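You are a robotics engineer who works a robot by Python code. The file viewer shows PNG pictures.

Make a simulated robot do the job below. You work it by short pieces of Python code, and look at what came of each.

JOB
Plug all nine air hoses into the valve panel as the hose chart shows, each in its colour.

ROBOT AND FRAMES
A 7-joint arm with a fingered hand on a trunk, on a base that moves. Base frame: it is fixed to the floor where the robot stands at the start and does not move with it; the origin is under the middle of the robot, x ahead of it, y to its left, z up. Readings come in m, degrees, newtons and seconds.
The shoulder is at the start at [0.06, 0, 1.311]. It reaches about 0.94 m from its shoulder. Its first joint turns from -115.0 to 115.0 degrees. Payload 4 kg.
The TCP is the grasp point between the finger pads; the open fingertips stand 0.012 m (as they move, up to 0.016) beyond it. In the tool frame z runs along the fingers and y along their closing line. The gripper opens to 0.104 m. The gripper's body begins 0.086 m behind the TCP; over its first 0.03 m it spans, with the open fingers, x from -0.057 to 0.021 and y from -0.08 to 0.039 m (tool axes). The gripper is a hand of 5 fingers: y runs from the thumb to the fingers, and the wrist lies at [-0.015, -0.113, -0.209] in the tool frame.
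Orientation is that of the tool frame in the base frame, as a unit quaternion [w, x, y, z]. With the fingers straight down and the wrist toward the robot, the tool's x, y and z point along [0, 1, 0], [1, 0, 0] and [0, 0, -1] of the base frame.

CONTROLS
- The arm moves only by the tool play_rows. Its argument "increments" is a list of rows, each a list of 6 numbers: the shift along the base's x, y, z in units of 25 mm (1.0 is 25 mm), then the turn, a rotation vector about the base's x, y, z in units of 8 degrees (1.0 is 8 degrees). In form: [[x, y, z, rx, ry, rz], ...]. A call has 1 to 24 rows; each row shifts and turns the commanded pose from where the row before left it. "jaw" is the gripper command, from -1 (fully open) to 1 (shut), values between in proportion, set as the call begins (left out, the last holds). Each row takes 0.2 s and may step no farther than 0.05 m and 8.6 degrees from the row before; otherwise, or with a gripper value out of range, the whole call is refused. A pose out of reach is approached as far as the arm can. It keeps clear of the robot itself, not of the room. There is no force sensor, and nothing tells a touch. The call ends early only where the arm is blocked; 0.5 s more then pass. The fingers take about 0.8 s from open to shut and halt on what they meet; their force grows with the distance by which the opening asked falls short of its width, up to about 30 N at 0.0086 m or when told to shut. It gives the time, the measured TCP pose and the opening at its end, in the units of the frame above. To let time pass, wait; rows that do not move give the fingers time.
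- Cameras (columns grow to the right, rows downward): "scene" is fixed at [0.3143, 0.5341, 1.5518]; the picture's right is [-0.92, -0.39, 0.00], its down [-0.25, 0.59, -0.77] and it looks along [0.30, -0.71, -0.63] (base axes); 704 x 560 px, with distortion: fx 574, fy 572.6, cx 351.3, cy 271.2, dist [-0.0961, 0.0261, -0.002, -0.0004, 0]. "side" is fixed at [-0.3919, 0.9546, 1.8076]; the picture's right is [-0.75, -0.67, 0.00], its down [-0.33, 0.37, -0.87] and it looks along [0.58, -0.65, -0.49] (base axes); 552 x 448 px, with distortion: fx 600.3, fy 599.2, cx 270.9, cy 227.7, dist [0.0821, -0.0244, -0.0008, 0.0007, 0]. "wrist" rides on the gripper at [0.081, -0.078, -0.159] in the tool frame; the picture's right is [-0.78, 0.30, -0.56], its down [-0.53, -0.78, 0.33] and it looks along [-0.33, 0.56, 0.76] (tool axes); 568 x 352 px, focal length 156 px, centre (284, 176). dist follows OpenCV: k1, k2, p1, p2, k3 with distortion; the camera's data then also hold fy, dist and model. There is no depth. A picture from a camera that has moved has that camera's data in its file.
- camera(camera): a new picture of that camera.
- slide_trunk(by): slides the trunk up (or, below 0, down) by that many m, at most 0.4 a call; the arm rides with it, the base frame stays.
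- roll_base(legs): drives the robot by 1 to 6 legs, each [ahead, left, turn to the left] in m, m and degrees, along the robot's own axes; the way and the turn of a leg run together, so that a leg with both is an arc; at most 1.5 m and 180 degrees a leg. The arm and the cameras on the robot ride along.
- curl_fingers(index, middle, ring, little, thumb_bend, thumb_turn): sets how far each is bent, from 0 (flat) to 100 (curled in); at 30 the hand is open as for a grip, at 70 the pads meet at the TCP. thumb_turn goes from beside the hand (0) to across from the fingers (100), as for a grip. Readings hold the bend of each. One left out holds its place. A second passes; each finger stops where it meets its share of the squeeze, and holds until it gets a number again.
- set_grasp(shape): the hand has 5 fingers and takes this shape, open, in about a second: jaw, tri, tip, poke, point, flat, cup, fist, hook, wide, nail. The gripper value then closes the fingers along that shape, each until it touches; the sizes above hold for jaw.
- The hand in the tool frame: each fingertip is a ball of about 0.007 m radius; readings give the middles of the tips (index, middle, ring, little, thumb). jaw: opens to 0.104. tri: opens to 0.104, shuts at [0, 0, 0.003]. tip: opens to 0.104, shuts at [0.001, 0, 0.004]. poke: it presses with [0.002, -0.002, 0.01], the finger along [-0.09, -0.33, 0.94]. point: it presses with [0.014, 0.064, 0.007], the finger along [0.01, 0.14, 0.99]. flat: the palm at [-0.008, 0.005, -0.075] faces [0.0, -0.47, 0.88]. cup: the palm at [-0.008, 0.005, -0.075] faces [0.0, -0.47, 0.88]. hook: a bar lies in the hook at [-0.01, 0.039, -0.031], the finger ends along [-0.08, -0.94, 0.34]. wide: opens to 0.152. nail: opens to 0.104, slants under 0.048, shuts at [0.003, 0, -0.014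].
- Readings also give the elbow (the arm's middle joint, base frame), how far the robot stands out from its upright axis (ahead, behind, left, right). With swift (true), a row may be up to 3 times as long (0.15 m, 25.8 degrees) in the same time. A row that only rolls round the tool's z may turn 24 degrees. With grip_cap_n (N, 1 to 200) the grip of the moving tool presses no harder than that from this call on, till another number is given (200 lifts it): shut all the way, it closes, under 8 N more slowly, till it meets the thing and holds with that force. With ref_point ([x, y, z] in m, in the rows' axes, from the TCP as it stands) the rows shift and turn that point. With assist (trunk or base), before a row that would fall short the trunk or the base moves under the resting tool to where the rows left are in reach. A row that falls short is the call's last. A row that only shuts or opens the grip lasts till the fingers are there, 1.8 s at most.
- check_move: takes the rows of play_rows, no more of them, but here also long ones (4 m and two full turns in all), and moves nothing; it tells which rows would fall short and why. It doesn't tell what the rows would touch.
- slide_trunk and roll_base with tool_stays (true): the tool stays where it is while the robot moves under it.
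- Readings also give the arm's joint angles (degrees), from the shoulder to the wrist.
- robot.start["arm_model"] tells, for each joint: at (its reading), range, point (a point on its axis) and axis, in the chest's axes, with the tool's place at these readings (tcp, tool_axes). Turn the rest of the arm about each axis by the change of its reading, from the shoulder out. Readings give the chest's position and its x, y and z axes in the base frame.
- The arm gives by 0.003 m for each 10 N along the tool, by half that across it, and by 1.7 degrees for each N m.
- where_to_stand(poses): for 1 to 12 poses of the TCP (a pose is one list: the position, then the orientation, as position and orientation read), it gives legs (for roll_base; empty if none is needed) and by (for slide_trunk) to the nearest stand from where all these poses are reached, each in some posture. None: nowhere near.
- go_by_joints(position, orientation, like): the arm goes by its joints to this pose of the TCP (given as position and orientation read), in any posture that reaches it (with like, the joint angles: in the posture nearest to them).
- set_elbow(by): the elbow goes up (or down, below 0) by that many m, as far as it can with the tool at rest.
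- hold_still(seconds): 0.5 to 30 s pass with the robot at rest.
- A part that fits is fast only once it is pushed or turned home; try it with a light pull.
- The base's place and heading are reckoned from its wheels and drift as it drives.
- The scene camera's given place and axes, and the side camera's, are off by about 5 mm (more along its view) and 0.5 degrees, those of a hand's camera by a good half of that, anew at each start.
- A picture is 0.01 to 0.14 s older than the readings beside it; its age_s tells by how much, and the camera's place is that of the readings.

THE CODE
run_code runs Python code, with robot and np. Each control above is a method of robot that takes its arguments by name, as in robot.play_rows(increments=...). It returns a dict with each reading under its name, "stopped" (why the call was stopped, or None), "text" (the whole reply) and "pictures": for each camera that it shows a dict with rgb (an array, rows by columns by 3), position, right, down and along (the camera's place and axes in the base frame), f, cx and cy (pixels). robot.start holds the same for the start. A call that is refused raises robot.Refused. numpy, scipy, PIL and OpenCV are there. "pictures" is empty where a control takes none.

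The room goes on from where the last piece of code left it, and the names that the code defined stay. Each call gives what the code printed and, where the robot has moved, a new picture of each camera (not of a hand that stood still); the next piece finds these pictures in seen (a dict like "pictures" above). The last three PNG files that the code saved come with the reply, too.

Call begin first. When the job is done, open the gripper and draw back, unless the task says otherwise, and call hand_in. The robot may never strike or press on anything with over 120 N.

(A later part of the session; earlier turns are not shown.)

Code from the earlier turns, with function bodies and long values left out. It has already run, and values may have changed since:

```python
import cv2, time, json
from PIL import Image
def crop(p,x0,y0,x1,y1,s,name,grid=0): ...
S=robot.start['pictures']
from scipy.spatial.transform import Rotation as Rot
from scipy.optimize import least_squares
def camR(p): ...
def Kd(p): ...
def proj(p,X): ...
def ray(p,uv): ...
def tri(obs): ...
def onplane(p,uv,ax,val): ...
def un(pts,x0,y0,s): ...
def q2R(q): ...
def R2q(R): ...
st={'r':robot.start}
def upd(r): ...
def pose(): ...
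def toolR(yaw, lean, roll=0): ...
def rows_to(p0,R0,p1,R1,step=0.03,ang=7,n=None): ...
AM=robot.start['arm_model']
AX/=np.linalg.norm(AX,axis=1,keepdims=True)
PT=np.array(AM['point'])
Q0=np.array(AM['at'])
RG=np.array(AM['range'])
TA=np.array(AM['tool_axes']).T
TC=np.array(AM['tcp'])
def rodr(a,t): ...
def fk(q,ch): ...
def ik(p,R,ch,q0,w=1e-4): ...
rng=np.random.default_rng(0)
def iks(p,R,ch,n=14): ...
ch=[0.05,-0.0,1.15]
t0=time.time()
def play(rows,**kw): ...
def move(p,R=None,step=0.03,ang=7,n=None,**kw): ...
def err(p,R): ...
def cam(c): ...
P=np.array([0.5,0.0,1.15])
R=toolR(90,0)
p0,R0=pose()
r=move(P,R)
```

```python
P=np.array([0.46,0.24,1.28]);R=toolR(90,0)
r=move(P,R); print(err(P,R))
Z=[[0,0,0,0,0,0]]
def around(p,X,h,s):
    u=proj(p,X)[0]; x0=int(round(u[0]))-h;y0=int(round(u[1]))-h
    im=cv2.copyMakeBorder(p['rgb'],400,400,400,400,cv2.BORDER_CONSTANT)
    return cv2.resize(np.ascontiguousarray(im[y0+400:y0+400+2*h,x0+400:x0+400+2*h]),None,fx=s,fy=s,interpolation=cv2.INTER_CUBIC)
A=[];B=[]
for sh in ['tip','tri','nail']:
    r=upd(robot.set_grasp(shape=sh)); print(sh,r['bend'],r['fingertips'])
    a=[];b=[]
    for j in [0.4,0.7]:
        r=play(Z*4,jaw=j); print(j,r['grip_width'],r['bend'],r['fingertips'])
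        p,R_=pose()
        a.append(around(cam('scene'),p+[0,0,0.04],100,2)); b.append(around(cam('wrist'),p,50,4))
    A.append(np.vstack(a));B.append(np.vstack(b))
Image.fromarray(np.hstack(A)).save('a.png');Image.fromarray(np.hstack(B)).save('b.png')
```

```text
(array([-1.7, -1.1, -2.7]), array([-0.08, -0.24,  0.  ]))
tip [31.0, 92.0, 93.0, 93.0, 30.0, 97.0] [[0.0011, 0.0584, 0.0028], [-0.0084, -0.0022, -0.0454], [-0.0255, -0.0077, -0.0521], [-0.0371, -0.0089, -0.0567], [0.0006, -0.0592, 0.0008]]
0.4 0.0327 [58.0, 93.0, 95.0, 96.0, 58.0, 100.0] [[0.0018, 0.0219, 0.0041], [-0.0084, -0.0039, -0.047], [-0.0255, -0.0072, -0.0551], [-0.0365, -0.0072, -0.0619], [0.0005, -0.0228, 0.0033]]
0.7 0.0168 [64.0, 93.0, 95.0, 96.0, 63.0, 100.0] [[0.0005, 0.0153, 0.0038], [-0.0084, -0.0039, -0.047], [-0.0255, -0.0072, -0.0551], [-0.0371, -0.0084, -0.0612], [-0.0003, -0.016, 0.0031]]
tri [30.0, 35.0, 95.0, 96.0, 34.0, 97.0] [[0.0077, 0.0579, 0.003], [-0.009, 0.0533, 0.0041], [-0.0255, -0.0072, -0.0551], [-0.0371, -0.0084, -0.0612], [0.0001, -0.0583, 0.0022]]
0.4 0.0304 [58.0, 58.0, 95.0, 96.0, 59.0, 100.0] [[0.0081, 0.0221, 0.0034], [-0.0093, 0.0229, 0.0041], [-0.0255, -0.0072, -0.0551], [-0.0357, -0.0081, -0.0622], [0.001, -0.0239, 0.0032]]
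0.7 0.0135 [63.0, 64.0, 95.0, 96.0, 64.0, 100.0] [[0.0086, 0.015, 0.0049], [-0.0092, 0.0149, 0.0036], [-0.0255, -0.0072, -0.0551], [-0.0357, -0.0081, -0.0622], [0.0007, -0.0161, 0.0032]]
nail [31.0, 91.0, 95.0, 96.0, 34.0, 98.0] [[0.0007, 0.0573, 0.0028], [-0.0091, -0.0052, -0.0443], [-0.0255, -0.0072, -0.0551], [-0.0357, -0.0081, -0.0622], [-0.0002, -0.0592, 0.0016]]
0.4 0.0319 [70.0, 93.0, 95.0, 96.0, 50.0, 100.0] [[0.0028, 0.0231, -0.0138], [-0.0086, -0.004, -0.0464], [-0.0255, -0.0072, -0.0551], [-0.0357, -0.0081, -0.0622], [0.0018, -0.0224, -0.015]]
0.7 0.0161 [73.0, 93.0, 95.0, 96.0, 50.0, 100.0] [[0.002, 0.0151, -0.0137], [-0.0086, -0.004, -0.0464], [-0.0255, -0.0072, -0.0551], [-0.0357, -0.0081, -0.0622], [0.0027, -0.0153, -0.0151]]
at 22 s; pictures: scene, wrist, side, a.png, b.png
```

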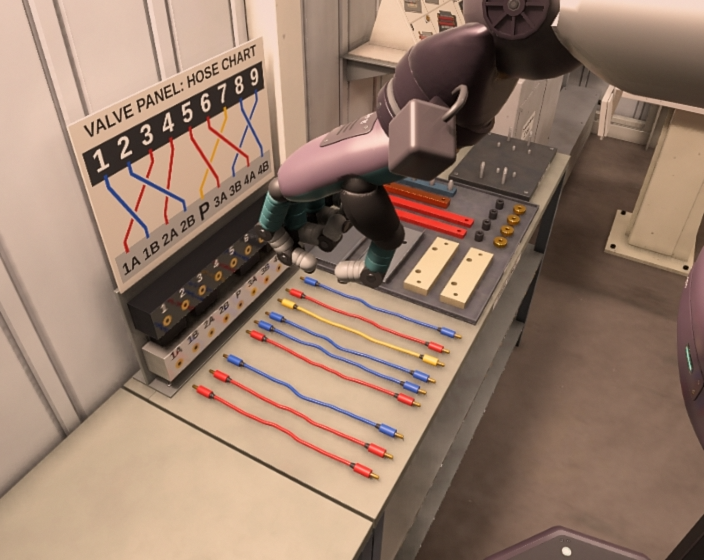

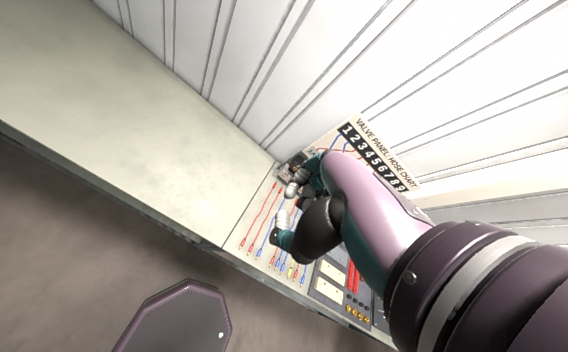

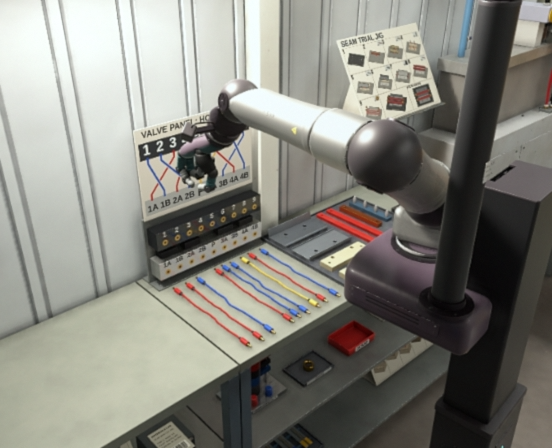

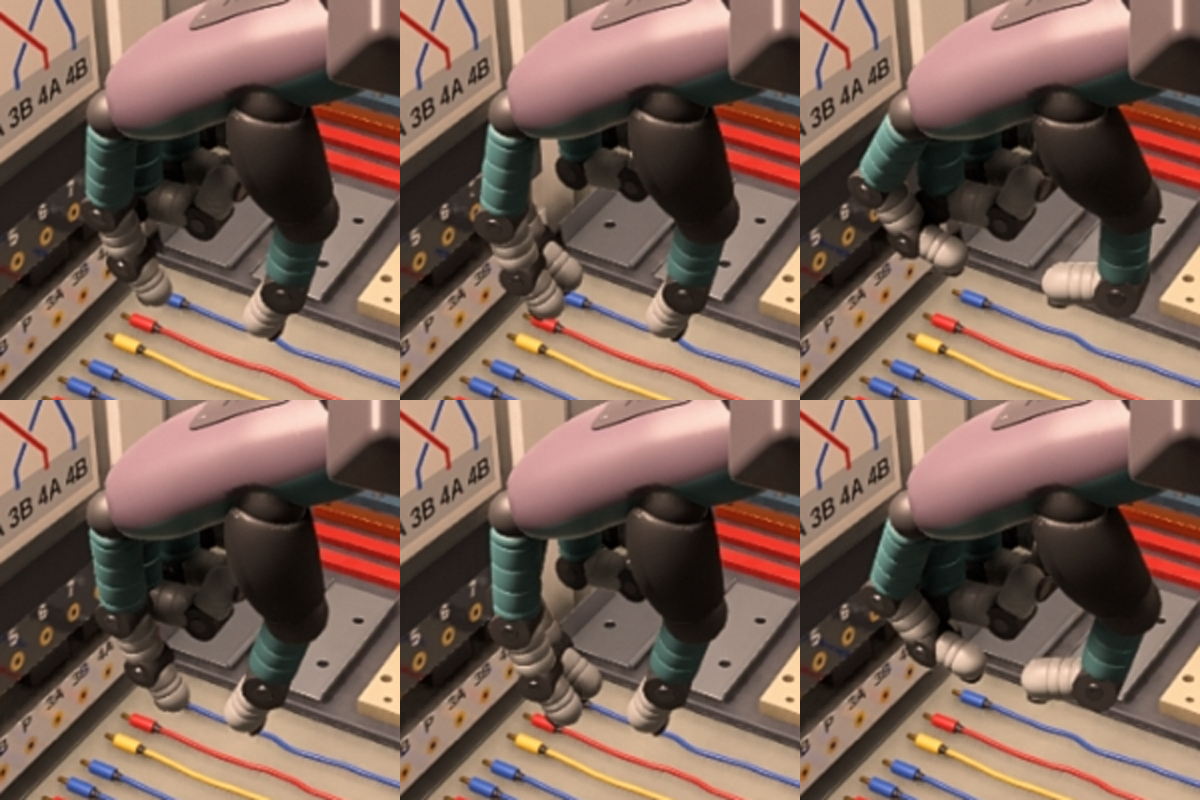

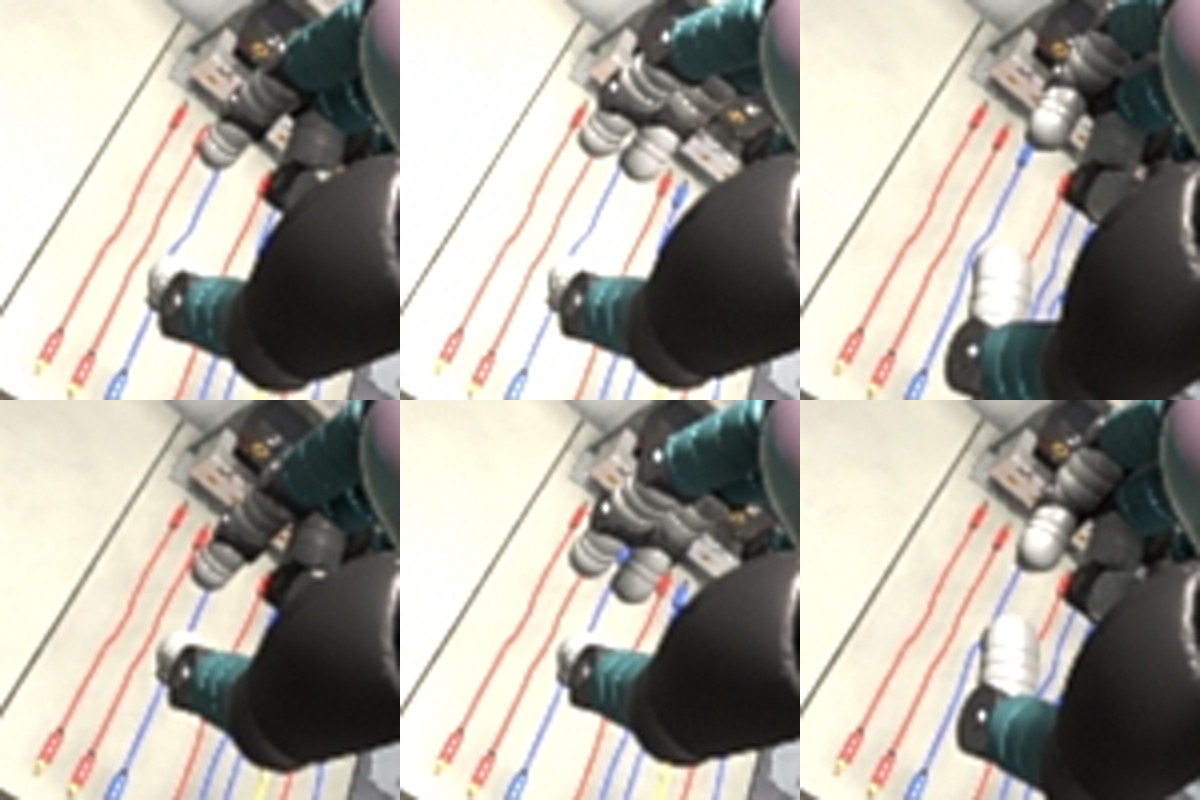

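```python
r=upd(robot.set_grasp(shape='tip')); r=play(Z*4,jaw=0.7)
for uv in [(375,517),(470,340),(550,196)]: print(onplane(S['scene'],np.array(uv,float),2,0.779))
tests=[([0.80,0.06,0.836],toolR(-6,30)),([0.765,-0.27,0.936],toolR(-6,30)),([0.775,0.065,0.79],toolR(-6,30)),([0.53,0.09,0.79],toolR(174,30)),([0.50,-0.24,0.79],toolR(174,30))]
seeds=[[-13,77,10,55,107,-60,-10],[-12,69,-48,74,10,16,101],[-13,77,10,55,107,-60,-10],[33,91,54,69,-22,69,-67],[42,89,18,39,0,98,-106]]
for ch in [[0.06,-0.05,1.25],[0.06,-0.05,1.18],[0.06,-0.05,1.1],[0.06,-0.1,1.18],[0.06,0,1.18]]:
    print(ch)
    for (p,R),s in zip(tests,seeds):
        q,e=ik(np.array(p),R,ch,np.array(s,float),1e-5); print('   ',np.round(q),round(e,4))
P=np.array([0.46,0.2,1.28]);R=toolR(60,0)
R=Rot.from_euler('z',20,degrees=True).as_matrix()@toolR(0,0,0)
p0,R0=pose()
print(robot.check_move(increments=rows_to(p0,R0,P,toolR(-20,0,-30)))['text'])
```

```text
[0.4352 0.1589 0.779 ]
[ 0.3961 -0.2324  0.779 ]
[ 0.3256 -0.8107  0.779 ]
[0.06, -0.05, 1.25]
    [-18.  94.  13.  35. 111. -65. -17.] 0.0
    [-17.  80. -49.  72.  11.  18. 109.] 0.0
    [-20.  98.  12.  36. 110. -63. -12.] 0.0
    [ 26.  99.  49.  65. -22.  56. -73.] 0.0
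    [  41.   95.   19.   45.    0.   82. -109.] 0.0
[0.06, -0.05, 1.18]
    [-17.  83.  14.  46. 111. -66. -17.] 0.0
    [-18.  72. -49.  75.  10.  21. 104.] 0.0
    [-18.  86.  12.  48. 109. -64. -11.] 0.0
    [ 30.  92.  54.  74. -24.  57. -66.] 0.0
    [  43.   84.   20.   56.    1.   83. -107.] 0.0
[0.06, -0.05, 1.1]
    [-16.  73.  15.  52. 112. -69. -20.] 0.0
    [-19.  62. -51.  77.   8.  27. 100.] 0.0
    [-17.  75.  14.  57. 111. -66. -13.] 0.0
    [ 33.  83.  57.  80. -22.  60. -61.] 0.0
    [  44.   74.   21.   63.    2.   85. -105.] 0.0
[0.06, -0.1, 1.18]
    [-21.  87.  15.  36. 112. -71. -19.] 0.0
    [-23.  71. -49.  77.   4.  23. 113.] 0.0
    [-23.  90.  14.  39. 111. -69. -13.] 0.0
    [ 24.  93.  54.  73. -24.  54. -62.] 0.0
    [  40.   82.   21.   64.    2.   76. -104.] 0.0
[0.06, 0, 1.18]
    [-12.  80.  12.  52. 109. -61. -15.] 0.0
    [-11.  71. -47.  72.   9.  19. 100.] 0.0
    [-15.  83.   9.  55. 109. -58.  -9.] 0.0
    [ 35.  92.  53.  73. -25.  61. -69.] 0.0
    [  44.   88.   19.   45.   -0.   90. -110.] 0.0
would fall short: row 3, 4, 5, 6, 7, 8, 9, 10, 11, 12, 13, 14, 15, 16, 17 (row 3: joint 7 at its end (1 is at the shoulder); short by 0.003 m and 6.0 degrees; the last pose is in reach with the trunk moved by 0.05 m; with assist the robot looks for a place from which the rows are in reach)
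fingertips at the last pose, as now bent (base frame): [[0.456, 0.186, 1.284], [0.46, 0.228, 1.319], [0.448, 0.24, 1.325], [0.439, 0.248, 1.33], [0.464, 0.211, 1.27]]
at 25 s; pictures: scene, wrist, side
```

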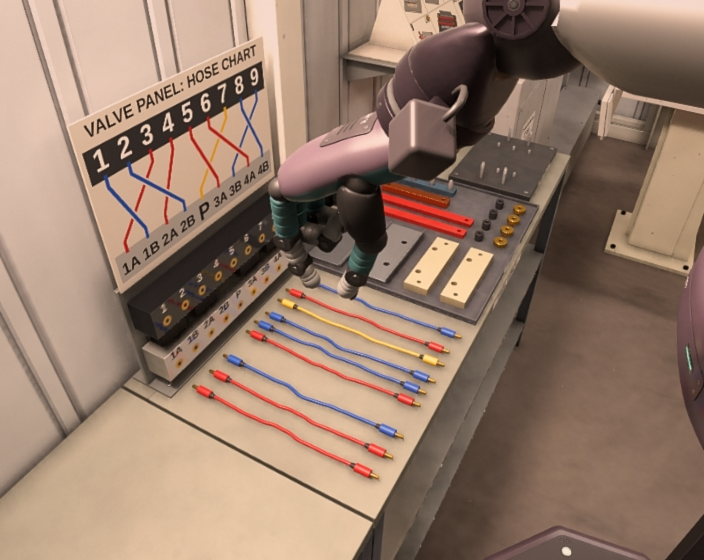

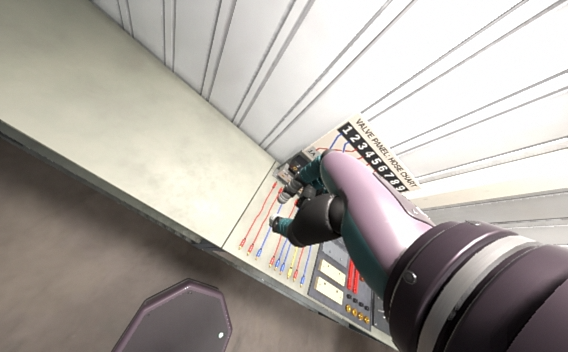

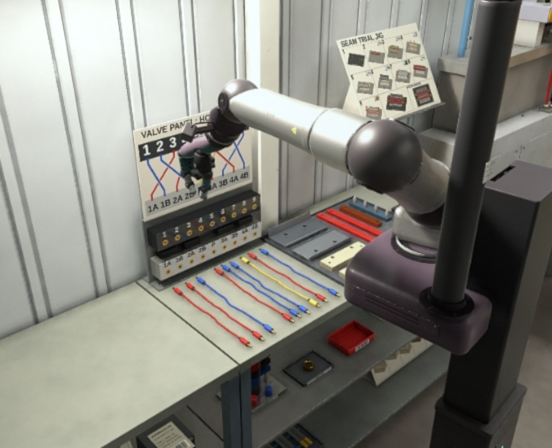

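```python
P=np.array([0.46,0.17,1.26]);R=toolR(195,0,-30)
print(R)
p0,R0=pose()
c=robot.check_move(increments=rows_to(p0,R0,P,R)); print(c['text']); print(c.keys())
if 'every row is in reach' in c['text']:
    r=move(P,R); print(r['text'])
    p,R_=pose(); sc=cam('scene')
    im=around(sc,p+R_@[0,0,-0.05],125,4)
    u0=np.round(proj(sc,p+R_@[0,0,-0.05])[0])-125
    for x in np.arange(-0.06,0.041,0.01):
        for z in np.arange(-0.08,0.021,0.01):
            u=(proj(sc,p+R_@[x,0.0,z])[0]-u0+0.5)*4
            cv2.circle(im,(int(u[0]),int(u[1])),4 if abs(x)+abs(z)<1e-6 else 1,(255,255,0),-1)
    Image.fromarray(im).save('a.png')
```

```text
[[-0.9659 -0.2241 -0.1294]
 [-0.2588  0.8365  0.483 ]
 [ 0.      0.5    -0.866 ]]
every row is in reach
fingertips at the last pose, as now bent (base frame): [[0.455, 0.183, 1.264], [0.476, 0.147, 1.3], [0.493, 0.144, 1.306], [0.504, 0.143, 1.311], [0.463, 0.158, 1.25]]
dict_keys(['stopped', 'text', 'every row is in reach', 'fingertips at the last pose, as now bent (base frame)', 'pictures'])
t: 28.8
position: [0.4599, 0.1701, 1.2605]
orientation: [-0.038, -0.127, 0.958, 0.254]
grip_width: 0.0142
shape: tip
bend: [64.0, 93.0, 95.0, 96.0, 65.0, 100.0]
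fingertips: [[0.0013, 0.014, 0.0038], [-0.0086, -0.004, -0.0464], [-0.0243, -0.0068, -0.0558], [-0.0357, -0.0081, -0.0622], [0.0002, -0.0162, 0.0034]]
joint angles: [-28.3, 41.1, -43.8, 94.8, -101.3, -107.8, 41.8]
elbow: [0.2617, 0.1075, 1.5766]
joints allow a turn about the tool's z of: [120.0, -240.0]
trunk travel left (down, up): [-0.891, 0.099]
robot x, y, heading: [0.0009, 0.0021, 0.0]
stands out: [0.592, 0.276, 0.276, 0.276]
chest position: [0.0009, 0.0016, 1.3094]
chest axes: [[1.0, 0.0, -0.0016], [0.0, 1.0, -0.0011], [0.0016, 0.0011, 1.0]]
at 29 s; pictures: scene, wrist, side, a.png
```

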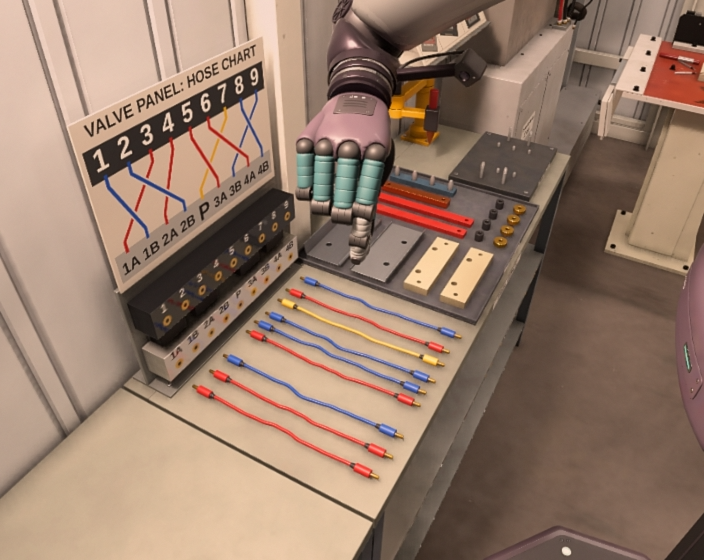

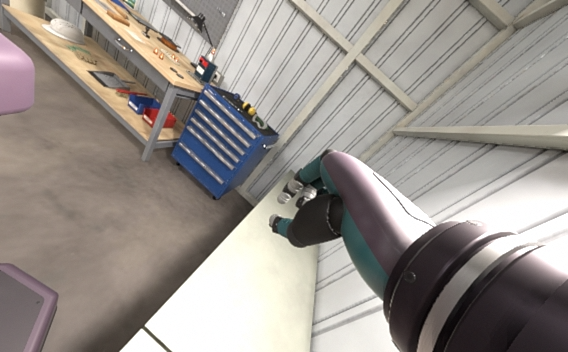

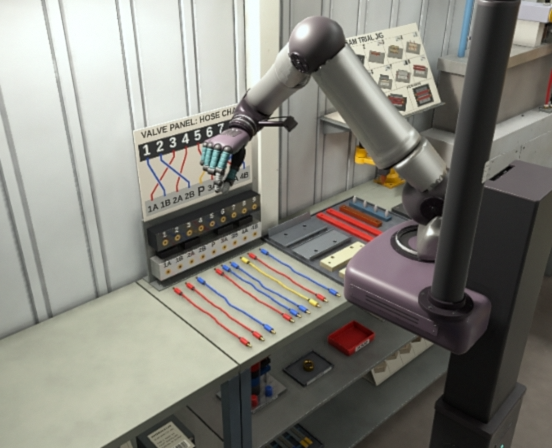

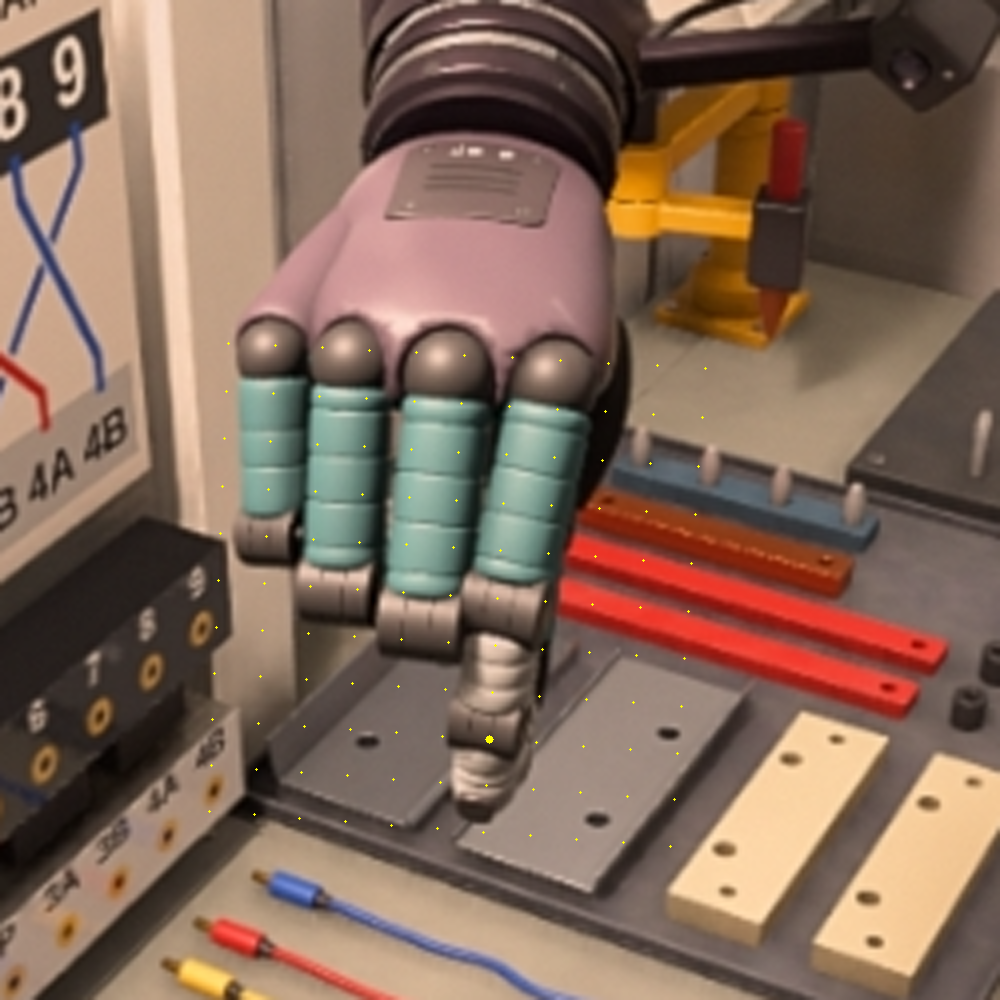

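```python
r=move([0.46,0.05,1.26],toolR(150,0,0))
r=upd(robot.roll_base(legs=[[0.06,-0.04,0]])); print(r['robot x, y, heading'])
r=upd(robot.slide_trunk(by=-0.14)); print(r['text'])
P=np.array([0.58,-0.1,1.08]);R=toolR(-6,30)
q,e=ik(P,R,st['r']['chest position'],np.array([-10,50,14,100,111,-66,-17.]),1e-5);print(q,e)
```

```text
[0.0602, -0.0425, 0.1]
t: 35.4
position: [0.5201, 0.0106, 1.1209]
orientation: [0.002, 0.258, 0.966, 0.001]
grip_width: 0.0142
shape: tip
bend: [64.0, 93.0, 95.0, 96.0, 65.0, 100.0]
fingertips: [[0.0013, 0.014, 0.0038], [-0.0086, -0.004, -0.0464], [-0.0243, -0.0068, -0.0558], [-0.0357, -0.0081, -0.0622], [0.0002, -0.0162, 0.0034]]
joint angles: [-46.2, 20.0, -64.9, 112.1, -117.8, -65.7, 72.7]
elbow: [0.2039, 0.0442, 1.5003]
trunk travel left (down, up): [-0.751, 0.239]
robot x, y, heading: [0.0603, -0.0426, 0.1]
stands out: [0.524, 0.276, 0.276, 0.276]
chest position: [0.0631, -0.039, 1.1718]
chest axes: [[1.0, -0.0002, -0.001], [0.0002, 1.0, -0.0008], [0.001, 0.0008, 1.0]]
[  2.4091  19.4642  14.5204 116.559  111.8124 -53.7127 -15.1332] 1.459303757041515e-05
at 35 s; pictures: scene, wrist, side
```

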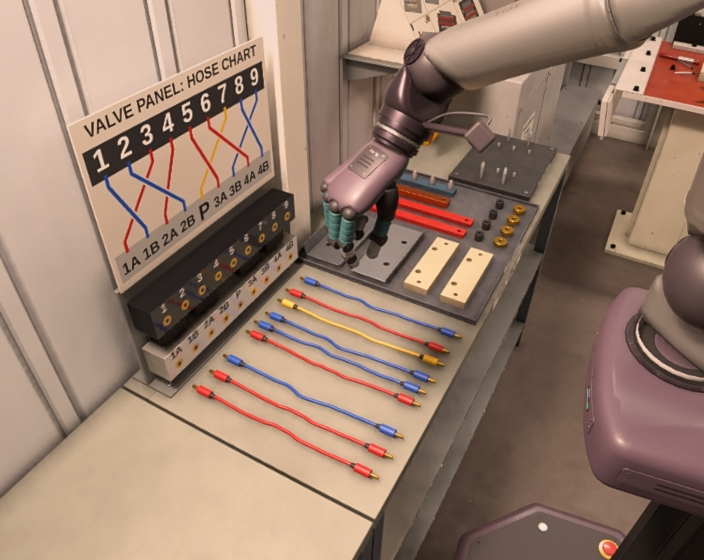

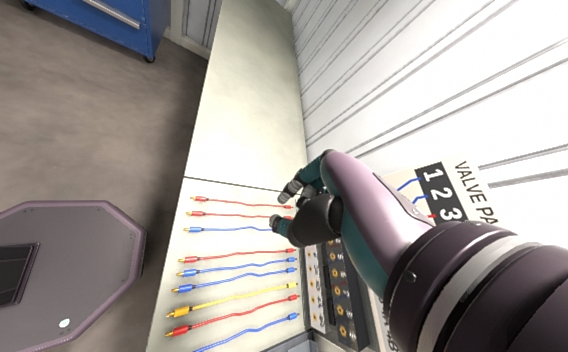

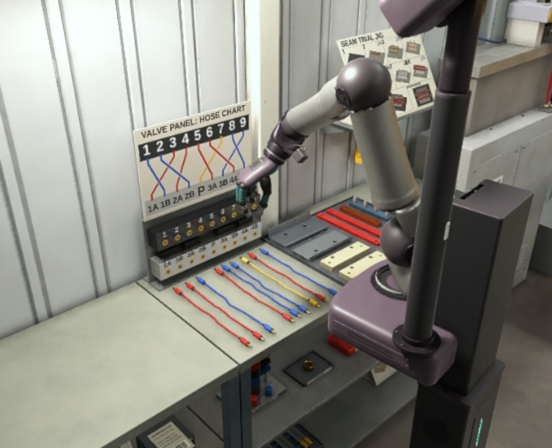

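```python
P=np.array([0.52,-0.1,1.12]);R=toolR(-6,30)
q,e=ik(P,R,st['r']['chest position'],np.array([0,20,14,116,111,-54,-15.]),1e-5);print(q,e)
q0=np.array(st['r']['joint angles'])
for t in np.linspace(0,1,7):
    a,b,pts=fk(q0+(q-q0)*t,st['r']['chest position']); print(a,pts[6],a+b@[0.081,-0.078,-0.159])
p0,R0=pose()
print(robot.check_move(increments=rows_to(p0,R0,P,R))['text'])
```

```text
[  1.2432   5.6689  14.1223 124.9037 118.9436 -54.732  -21.3064] 1.4386579143161282e-07
[0.5195 0.0112 1.1214] [ 0.4961 -0.0581  1.2746] [ 0.4094 -0.0159  1.2798]
[0.6043 0.0883 1.2015] [ 0.5177 -0.0298  1.2873] [0.439  0.0257 1.2832]
[0.6678 0.0695 1.298 ] [ 0.529  -0.0278  1.3065] [0.4742 0.0516 1.3082]
[ 0.6909 -0.0185  1.3437] [ 0.5257 -0.0423  1.313 ] [0.5082 0.0487 1.3397]
[ 0.667  -0.1113  1.3098] [ 0.5072 -0.0549  1.2997] [0.531  0.0207 1.3546]
[ 0.6038 -0.1471  1.2179] [ 0.4762 -0.0494  1.2726] [ 0.5349 -0.0109  1.3388]
[ 0.52 -0.1   1.12] [ 0.4383 -0.0197  1.2452] [ 0.5189 -0.0214  1.2982]
every row is in reach
fingertips at the last pose, as now bent (base frame): [[0.522, -0.114, 1.117], [0.49, -0.092, 1.156], [0.472, -0.087, 1.156], [0.459, -0.085, 1.156], [0.524, -0.084, 1.117]]
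at 35 s; pictures: scene, wrist, side
```

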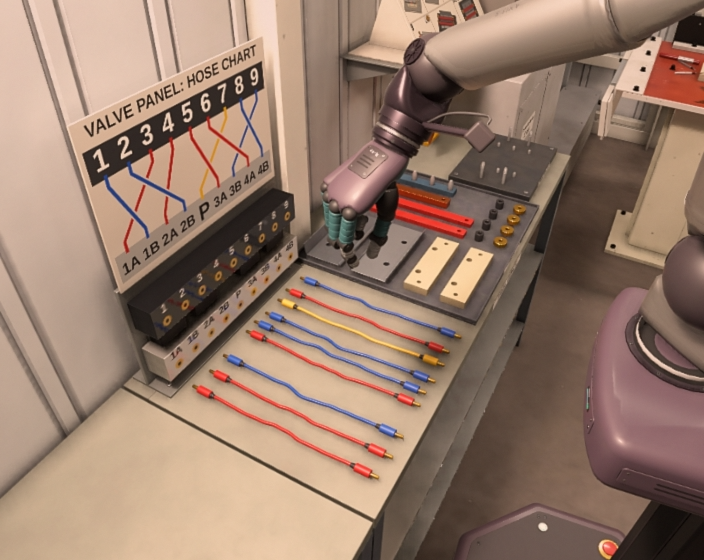

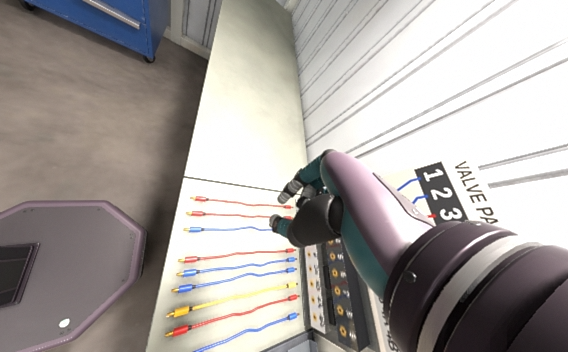

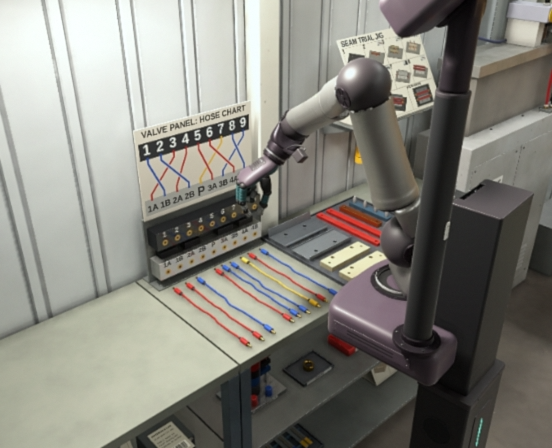

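```python
r=upd(robot.go_by_joints(position=list(P),orientation=R2q(R),like=list(q))); print(r['joint angles'],err(P,R))
CMD={'p':P.copy(),'R':R.copy()}
LOG=[]
def go(p,R=None,step=0.03,ang=7,n=None,pad=0,**kw):
    # moves relative to the tracked commanded pose
    if R is None: R=CMD['R']
    p=np.array(p,float)
    rows=rows_to(CMD['p'],CMD['R'],p,R,step,ang,n)+Z*pad
    r=play(rows,**kw)
    if r.get('stopped'):
        CMD['p'],CMD['R']=pose()
    else:
        CMD['p']=p.copy();CMD['R']=R.copy()
    LOG.append((CMD['p'].copy(),CMD['R'].copy(),*pose(),r['joint angles']))
    return r
r=go([0.68,-0.1,0.92],toolR(-6,35)); print(r['joint angles'],err(CMD['p'],CMD['R']))
CAL=[cam('wrist')]
print({a:b for a,b in CAL[0].items() if a!='rgb'})
crop(CAL[0],130,40,400,260,4,'a.png',20);
```

```text
[-0.9, 5.2, 12.1, 124.9, 119.5, -54.8, -21.7] (array([ 0. , -0.1, -0.6]), array([ 0.1 , -0.08, -0.15]))
[-3.3, 51.3, 6.7, 99.9, 91.5, -48.6, 9.9] (array([ 0.6, -0.8,  0.7]), array([-0.06,  0.06, -0.27]))
{'position': array([ 0.6635, -0.0205,  1.0994]), 'right': array([-0.9813, -0.1923,  0.0133]), 'down': array([-0.1643,  0.7983, -0.5793]), 'along': array([ 0.1008, -0.5706, -0.815 ]), 'f': 156.0, 'cx': 284.0, 'cy': 176.0, 'age_s': 0.03}
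at 44 s; pictures: scene, wrist, side, a.png
```

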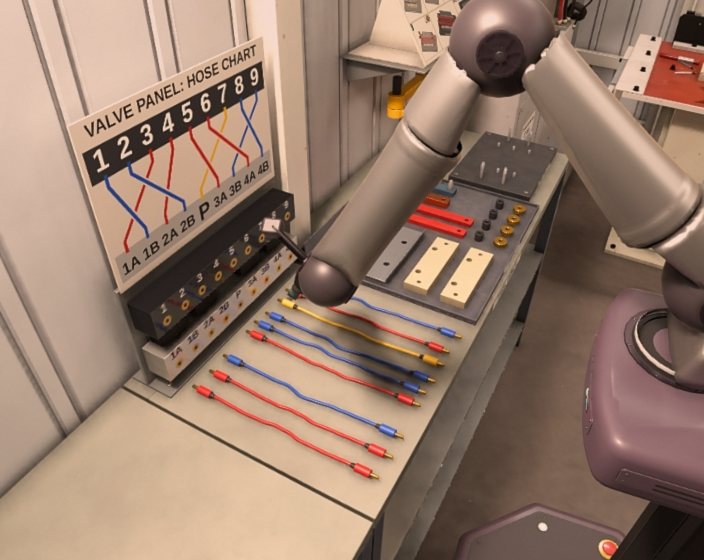

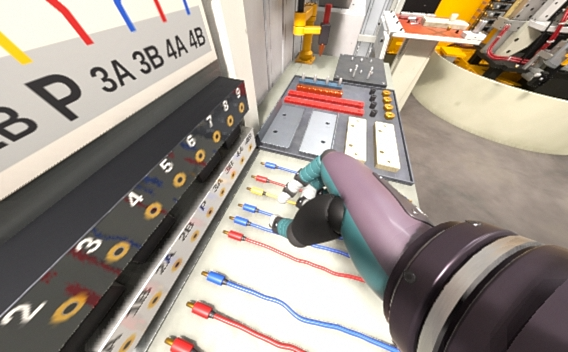

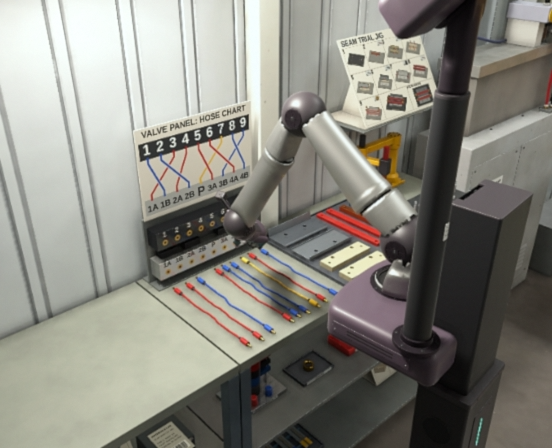

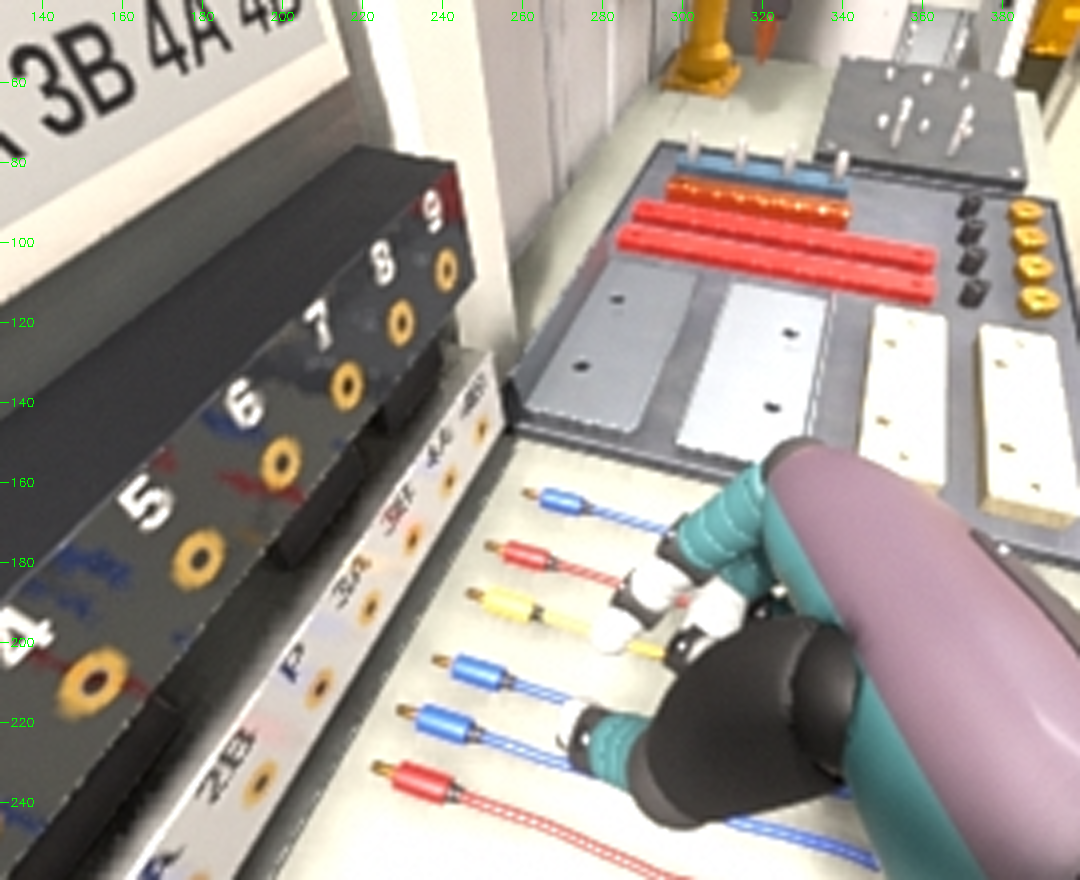

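```python
def snap():
    c=dict(cam('wrist')); c['tp'],c['tR']=pose(); c['cp']=CMD['p'].copy(); c['cR']=CMD['R'].copy(); c['tips']=np.array(st['r']['fingertips']); c['gw']=st['r']['grip_width']; return c
CAL=[snap()]
views=[([0.70,-0.2,0.88],(-6,35,0)),([0.68,-0.25,0.87],(-6,55,0)),([0.66,-0.12,0.87],(-6,55,0)),([0.70,-0.03,0.87],(-6,50,0)),([0.72,0.05,0.87],(-6,35,0)),
       ([0.72,0.03,0.92],(20,40,0)),([0.70,-0.08,0.90],(40,35,0)),([0.69,-0.18,0.90],(50,25,0)),([0.68,-0.12,0.88],(70,20,-10)),([0.66,-0.05,0.9],(80,5,0)),
       ([0.66,-0.1,0.95],(30,30,20)),([0.68,-0.15,0.9],(-20,40,-10)),([0.68,-0.1,0.92],(-6,35,0))]
for p,o in views:
    R=toolR(*o)
    c=robot.check_move(increments=rows_to(CMD['p'],CMD['R'],p,R))
    if 'every row is in reach' not in c['text']: print('skip',p,o,c['text'][:200]); continue
    r=go(p,R,pad=1); CAL.append(snap()); print(r['joint angles'],*err(CMD['p'],CMD['R']))
Image.fromarray(np.vstack([np.hstack([CAL[i*3+j]['rgb'] for j in range(3)]) for i in range(4)])).save('a.png')
```

```text
[5.4, 58.0, 0.9, 94.5, 81.1, -38.9, 12.1] [-0.6 -3.6  1.3] [-0.06  0.06 -0.27]
[10.1, 64.9, -1.7, 101.7, 42.7, -51.4, 58.3] [-0.1 -0.3  0. ] [0.15 0.01 0.26]
[-2.7, 63.9, 5.9, 106.4, 59.2, -61.8, 54.7] [0.7 1.6 2.1] [-0.06  0.03  0.15]
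[-9.2, 65.2, 12.2, 94.5, 75.9, -62.6, 36.8] [-1.3  3.6  1.9] [-0.06 -0.1   0.16]
[-10.8, 66.9, 20.9, 79.4, 95.5, -66.7, 7.2] [-3.1 -0.9  2.5] [-0.07  0.02 -0.27]
[-4.2, 53.9, 15.8, 100.0, 66.3, -46.5, 15.3] [-1.1 -0.4 -0.1] [-0.03  0.22 -0.14]
[17.6, 52.4, 14.9, 106.3, 22.3, -29.8, 23.7] [1.9 1.3 3.1] [ 0.13  0.14 -0.11]
[30.5, 51.9, 14.6, 100.4, 4.7, -14.2, 17.6] [0.7 0.8 1.1] [-0.14  0.08  0.14]
[32.3, 56.3, 20.1, 105.1, -11.7, -26.5, 10.0] [1.8 0.1 1.1] [ 0.19 -0.02 -0.08]
[4.5, 45.6, 1.6, 105.2, 5.8, -8.4, 1.7] [0.7 0.1 1.4] [ 0.02 -0.22  0.09]
[8.3, 39.3, -3.0, 106.2, 34.8, 3.8, 30.5] [1.  0.3 0.9] [-0.12 -0.09  0.11]
[-55.4, 105.4, -81.9, 90.6, 53.6, 40.7, 110.9] [-0.4  0.2  1. ] [-0.05  0.32  0.2 ]
[-56.3, 86.1, -72.1, 99.7, 60.9, 26.3, 85.6] [2.  0.8 1.2] [-0.2   0.03  0.16]
at 66 s; pictures: scene, wrist, side, a.png
```

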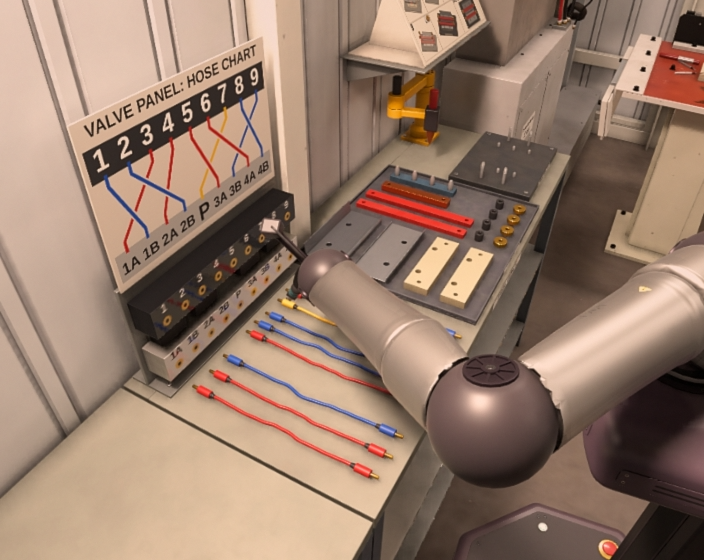

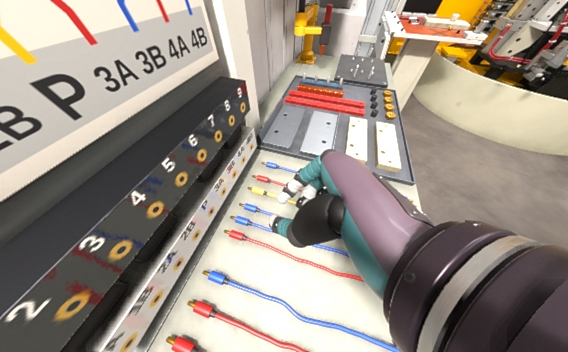

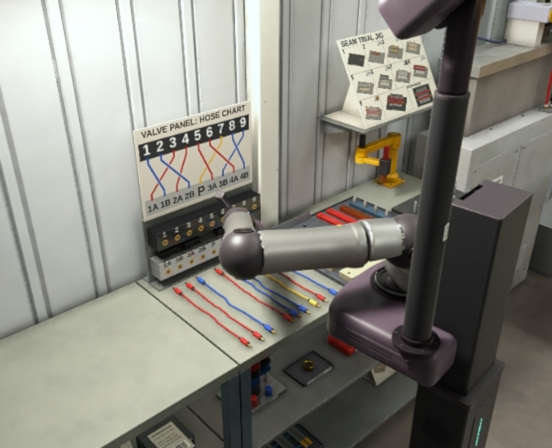

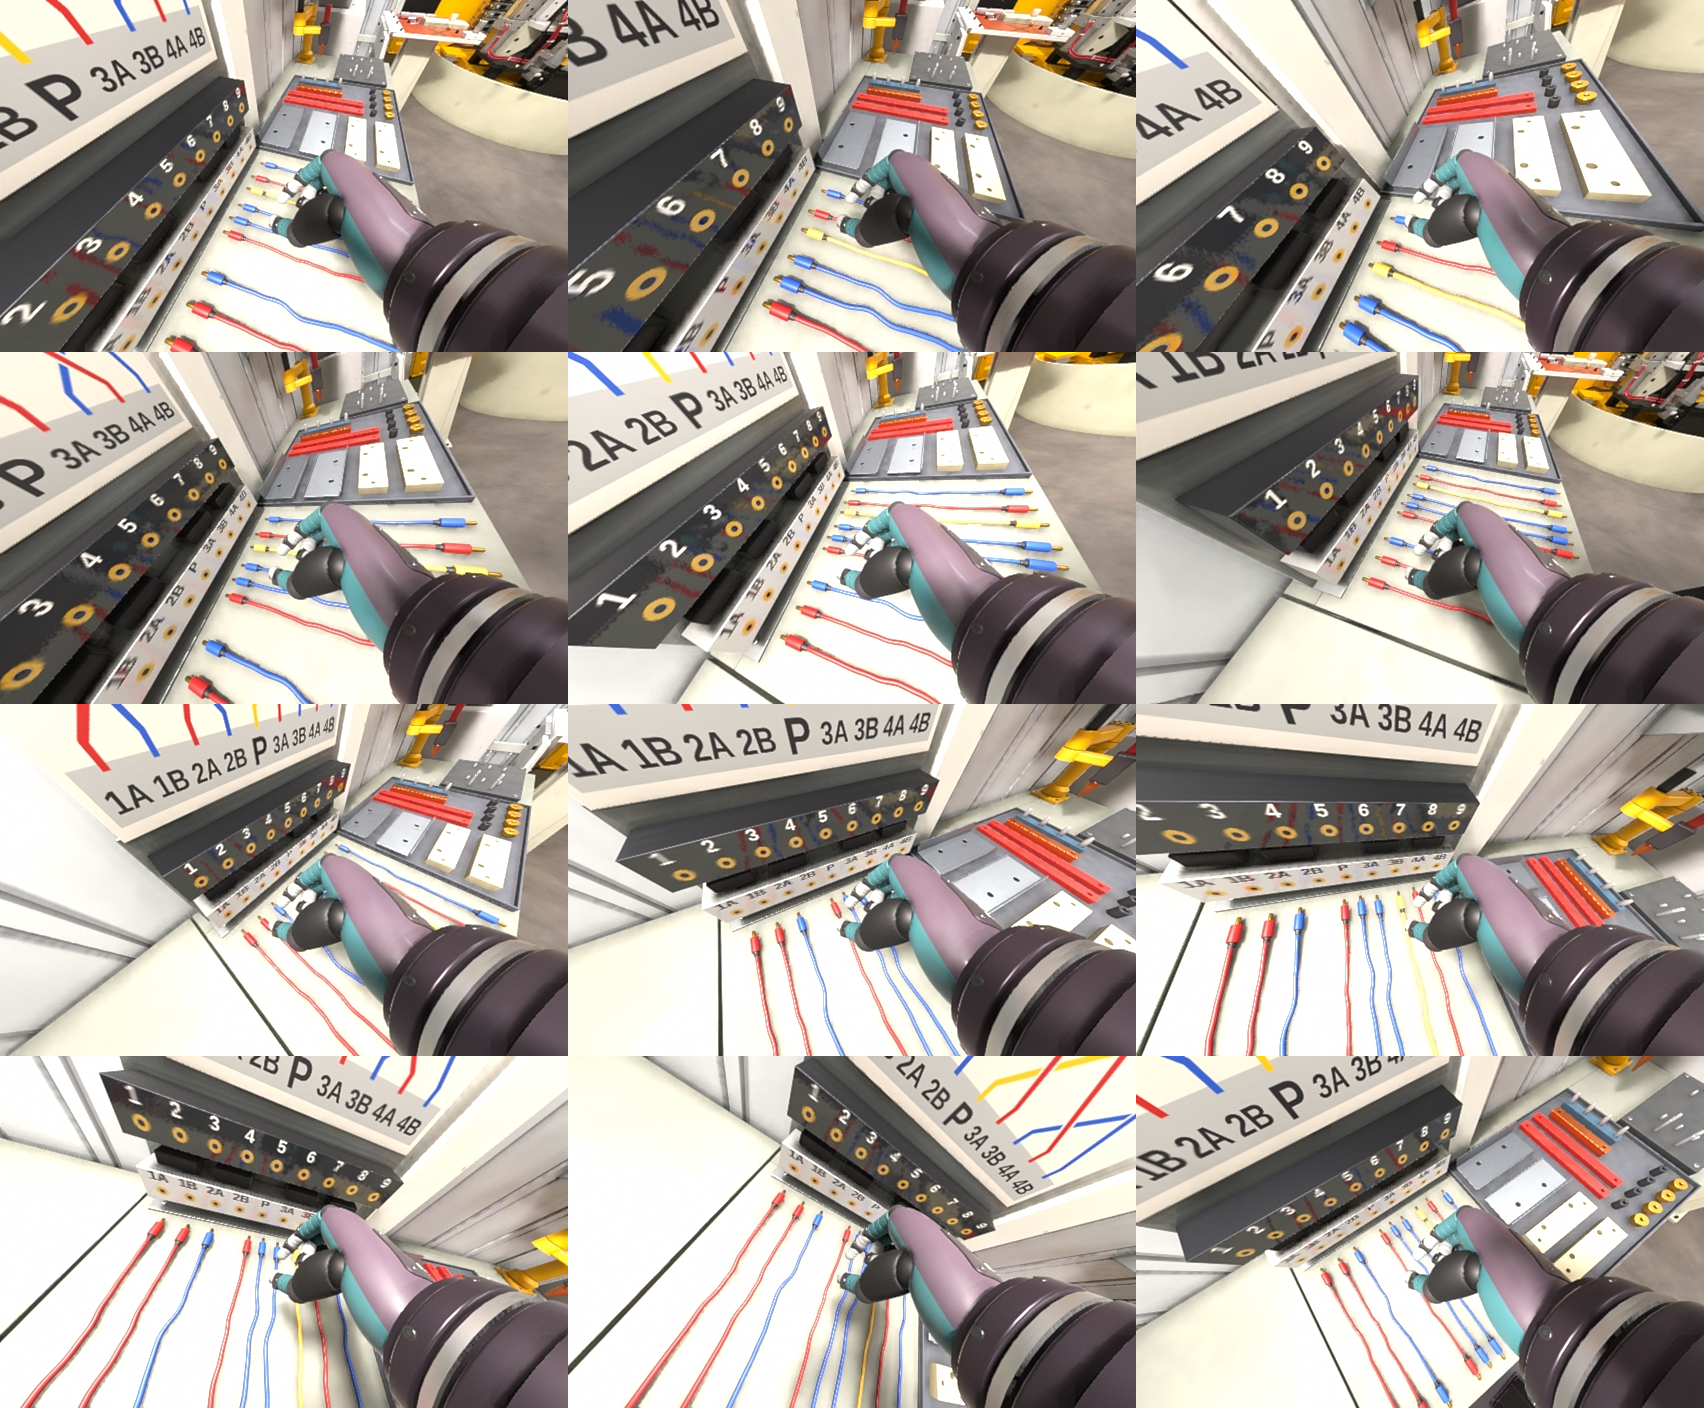

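```python
# panel frame: origin at lower socket P, a = into panel, l = left along the row, z up
PAN={'o':np.array([0.7995,-0.105,0.836]),'yaw':-5.9,'pitch':0.042,'gap':0.1,'R':None}
def panR():
    return Rot.from_euler('z',PAN['yaw'],degrees=True).as_matrix() if PAN['R'] is None else PAN['R']
def p2w(x): return np.asarray(x)@panR().T+PAN['o']
def w2p(X): return (np.asarray(X)-PAN['o'])@panR()
def sockp(row,i): return np.array([0,(4-i)*PAN['pitch'],row*PAN['gap']])
def rect(c,l0,l1,z0,z1,res=0.0004,a=0.0):
    L,Zz=np.meshgrid(np.arange(l0,l1,-res),np.arange(z0,z1,-res))
    X=p2w(np.stack([np.full(L.size,a),L.ravel(),Zz.ravel()],1))
    u=proj(c,X).astype(np.float32); dep=(X-c['position'])@c['along']; u[dep<0.01]=-10
    return cv2.remap(c['rgb'],u[:,0].reshape(L.shape),u[:,1].reshape(L.shape),cv2.INTER_CUBIC)
ims=[]
for c in [CAL[k] for k in (0,2,4,7,9,10)]:
    im=rect(c,0.21,-0.21,0.135,-0.03,0.0006)
    for row in (0,1):
        for i in range(9):
            s=sockp(row,i); cv2.circle(im,(int((0.21-s[1])/0.0006),int((0.135-s[2])/0.0006)),2,(0,255,0),-1)
    ims.append(im)
Image.fromarray(np.vstack([np.hstack(ims[i:i+2]) for i in (0,2,4)])).save('a.png')
# nominal hand-eye from data
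HE=[]
for c in CAL:
    HE.append(np.r_[c['tR'].T@(c['position']-c['tp']),Rot.from_matrix(c['tR'].T@camR(c).T).as_rotvec()])
print(np.mean(HE,0),np.std(HE,0))
```

```text
[ 0.0818 -0.0781 -0.1606 -0.6745  0.6722  2.5063] [0.0006 0.0008 0.0009 0.0015 0.0019 0.002 ]
at 66 s; pictures: a.png
```

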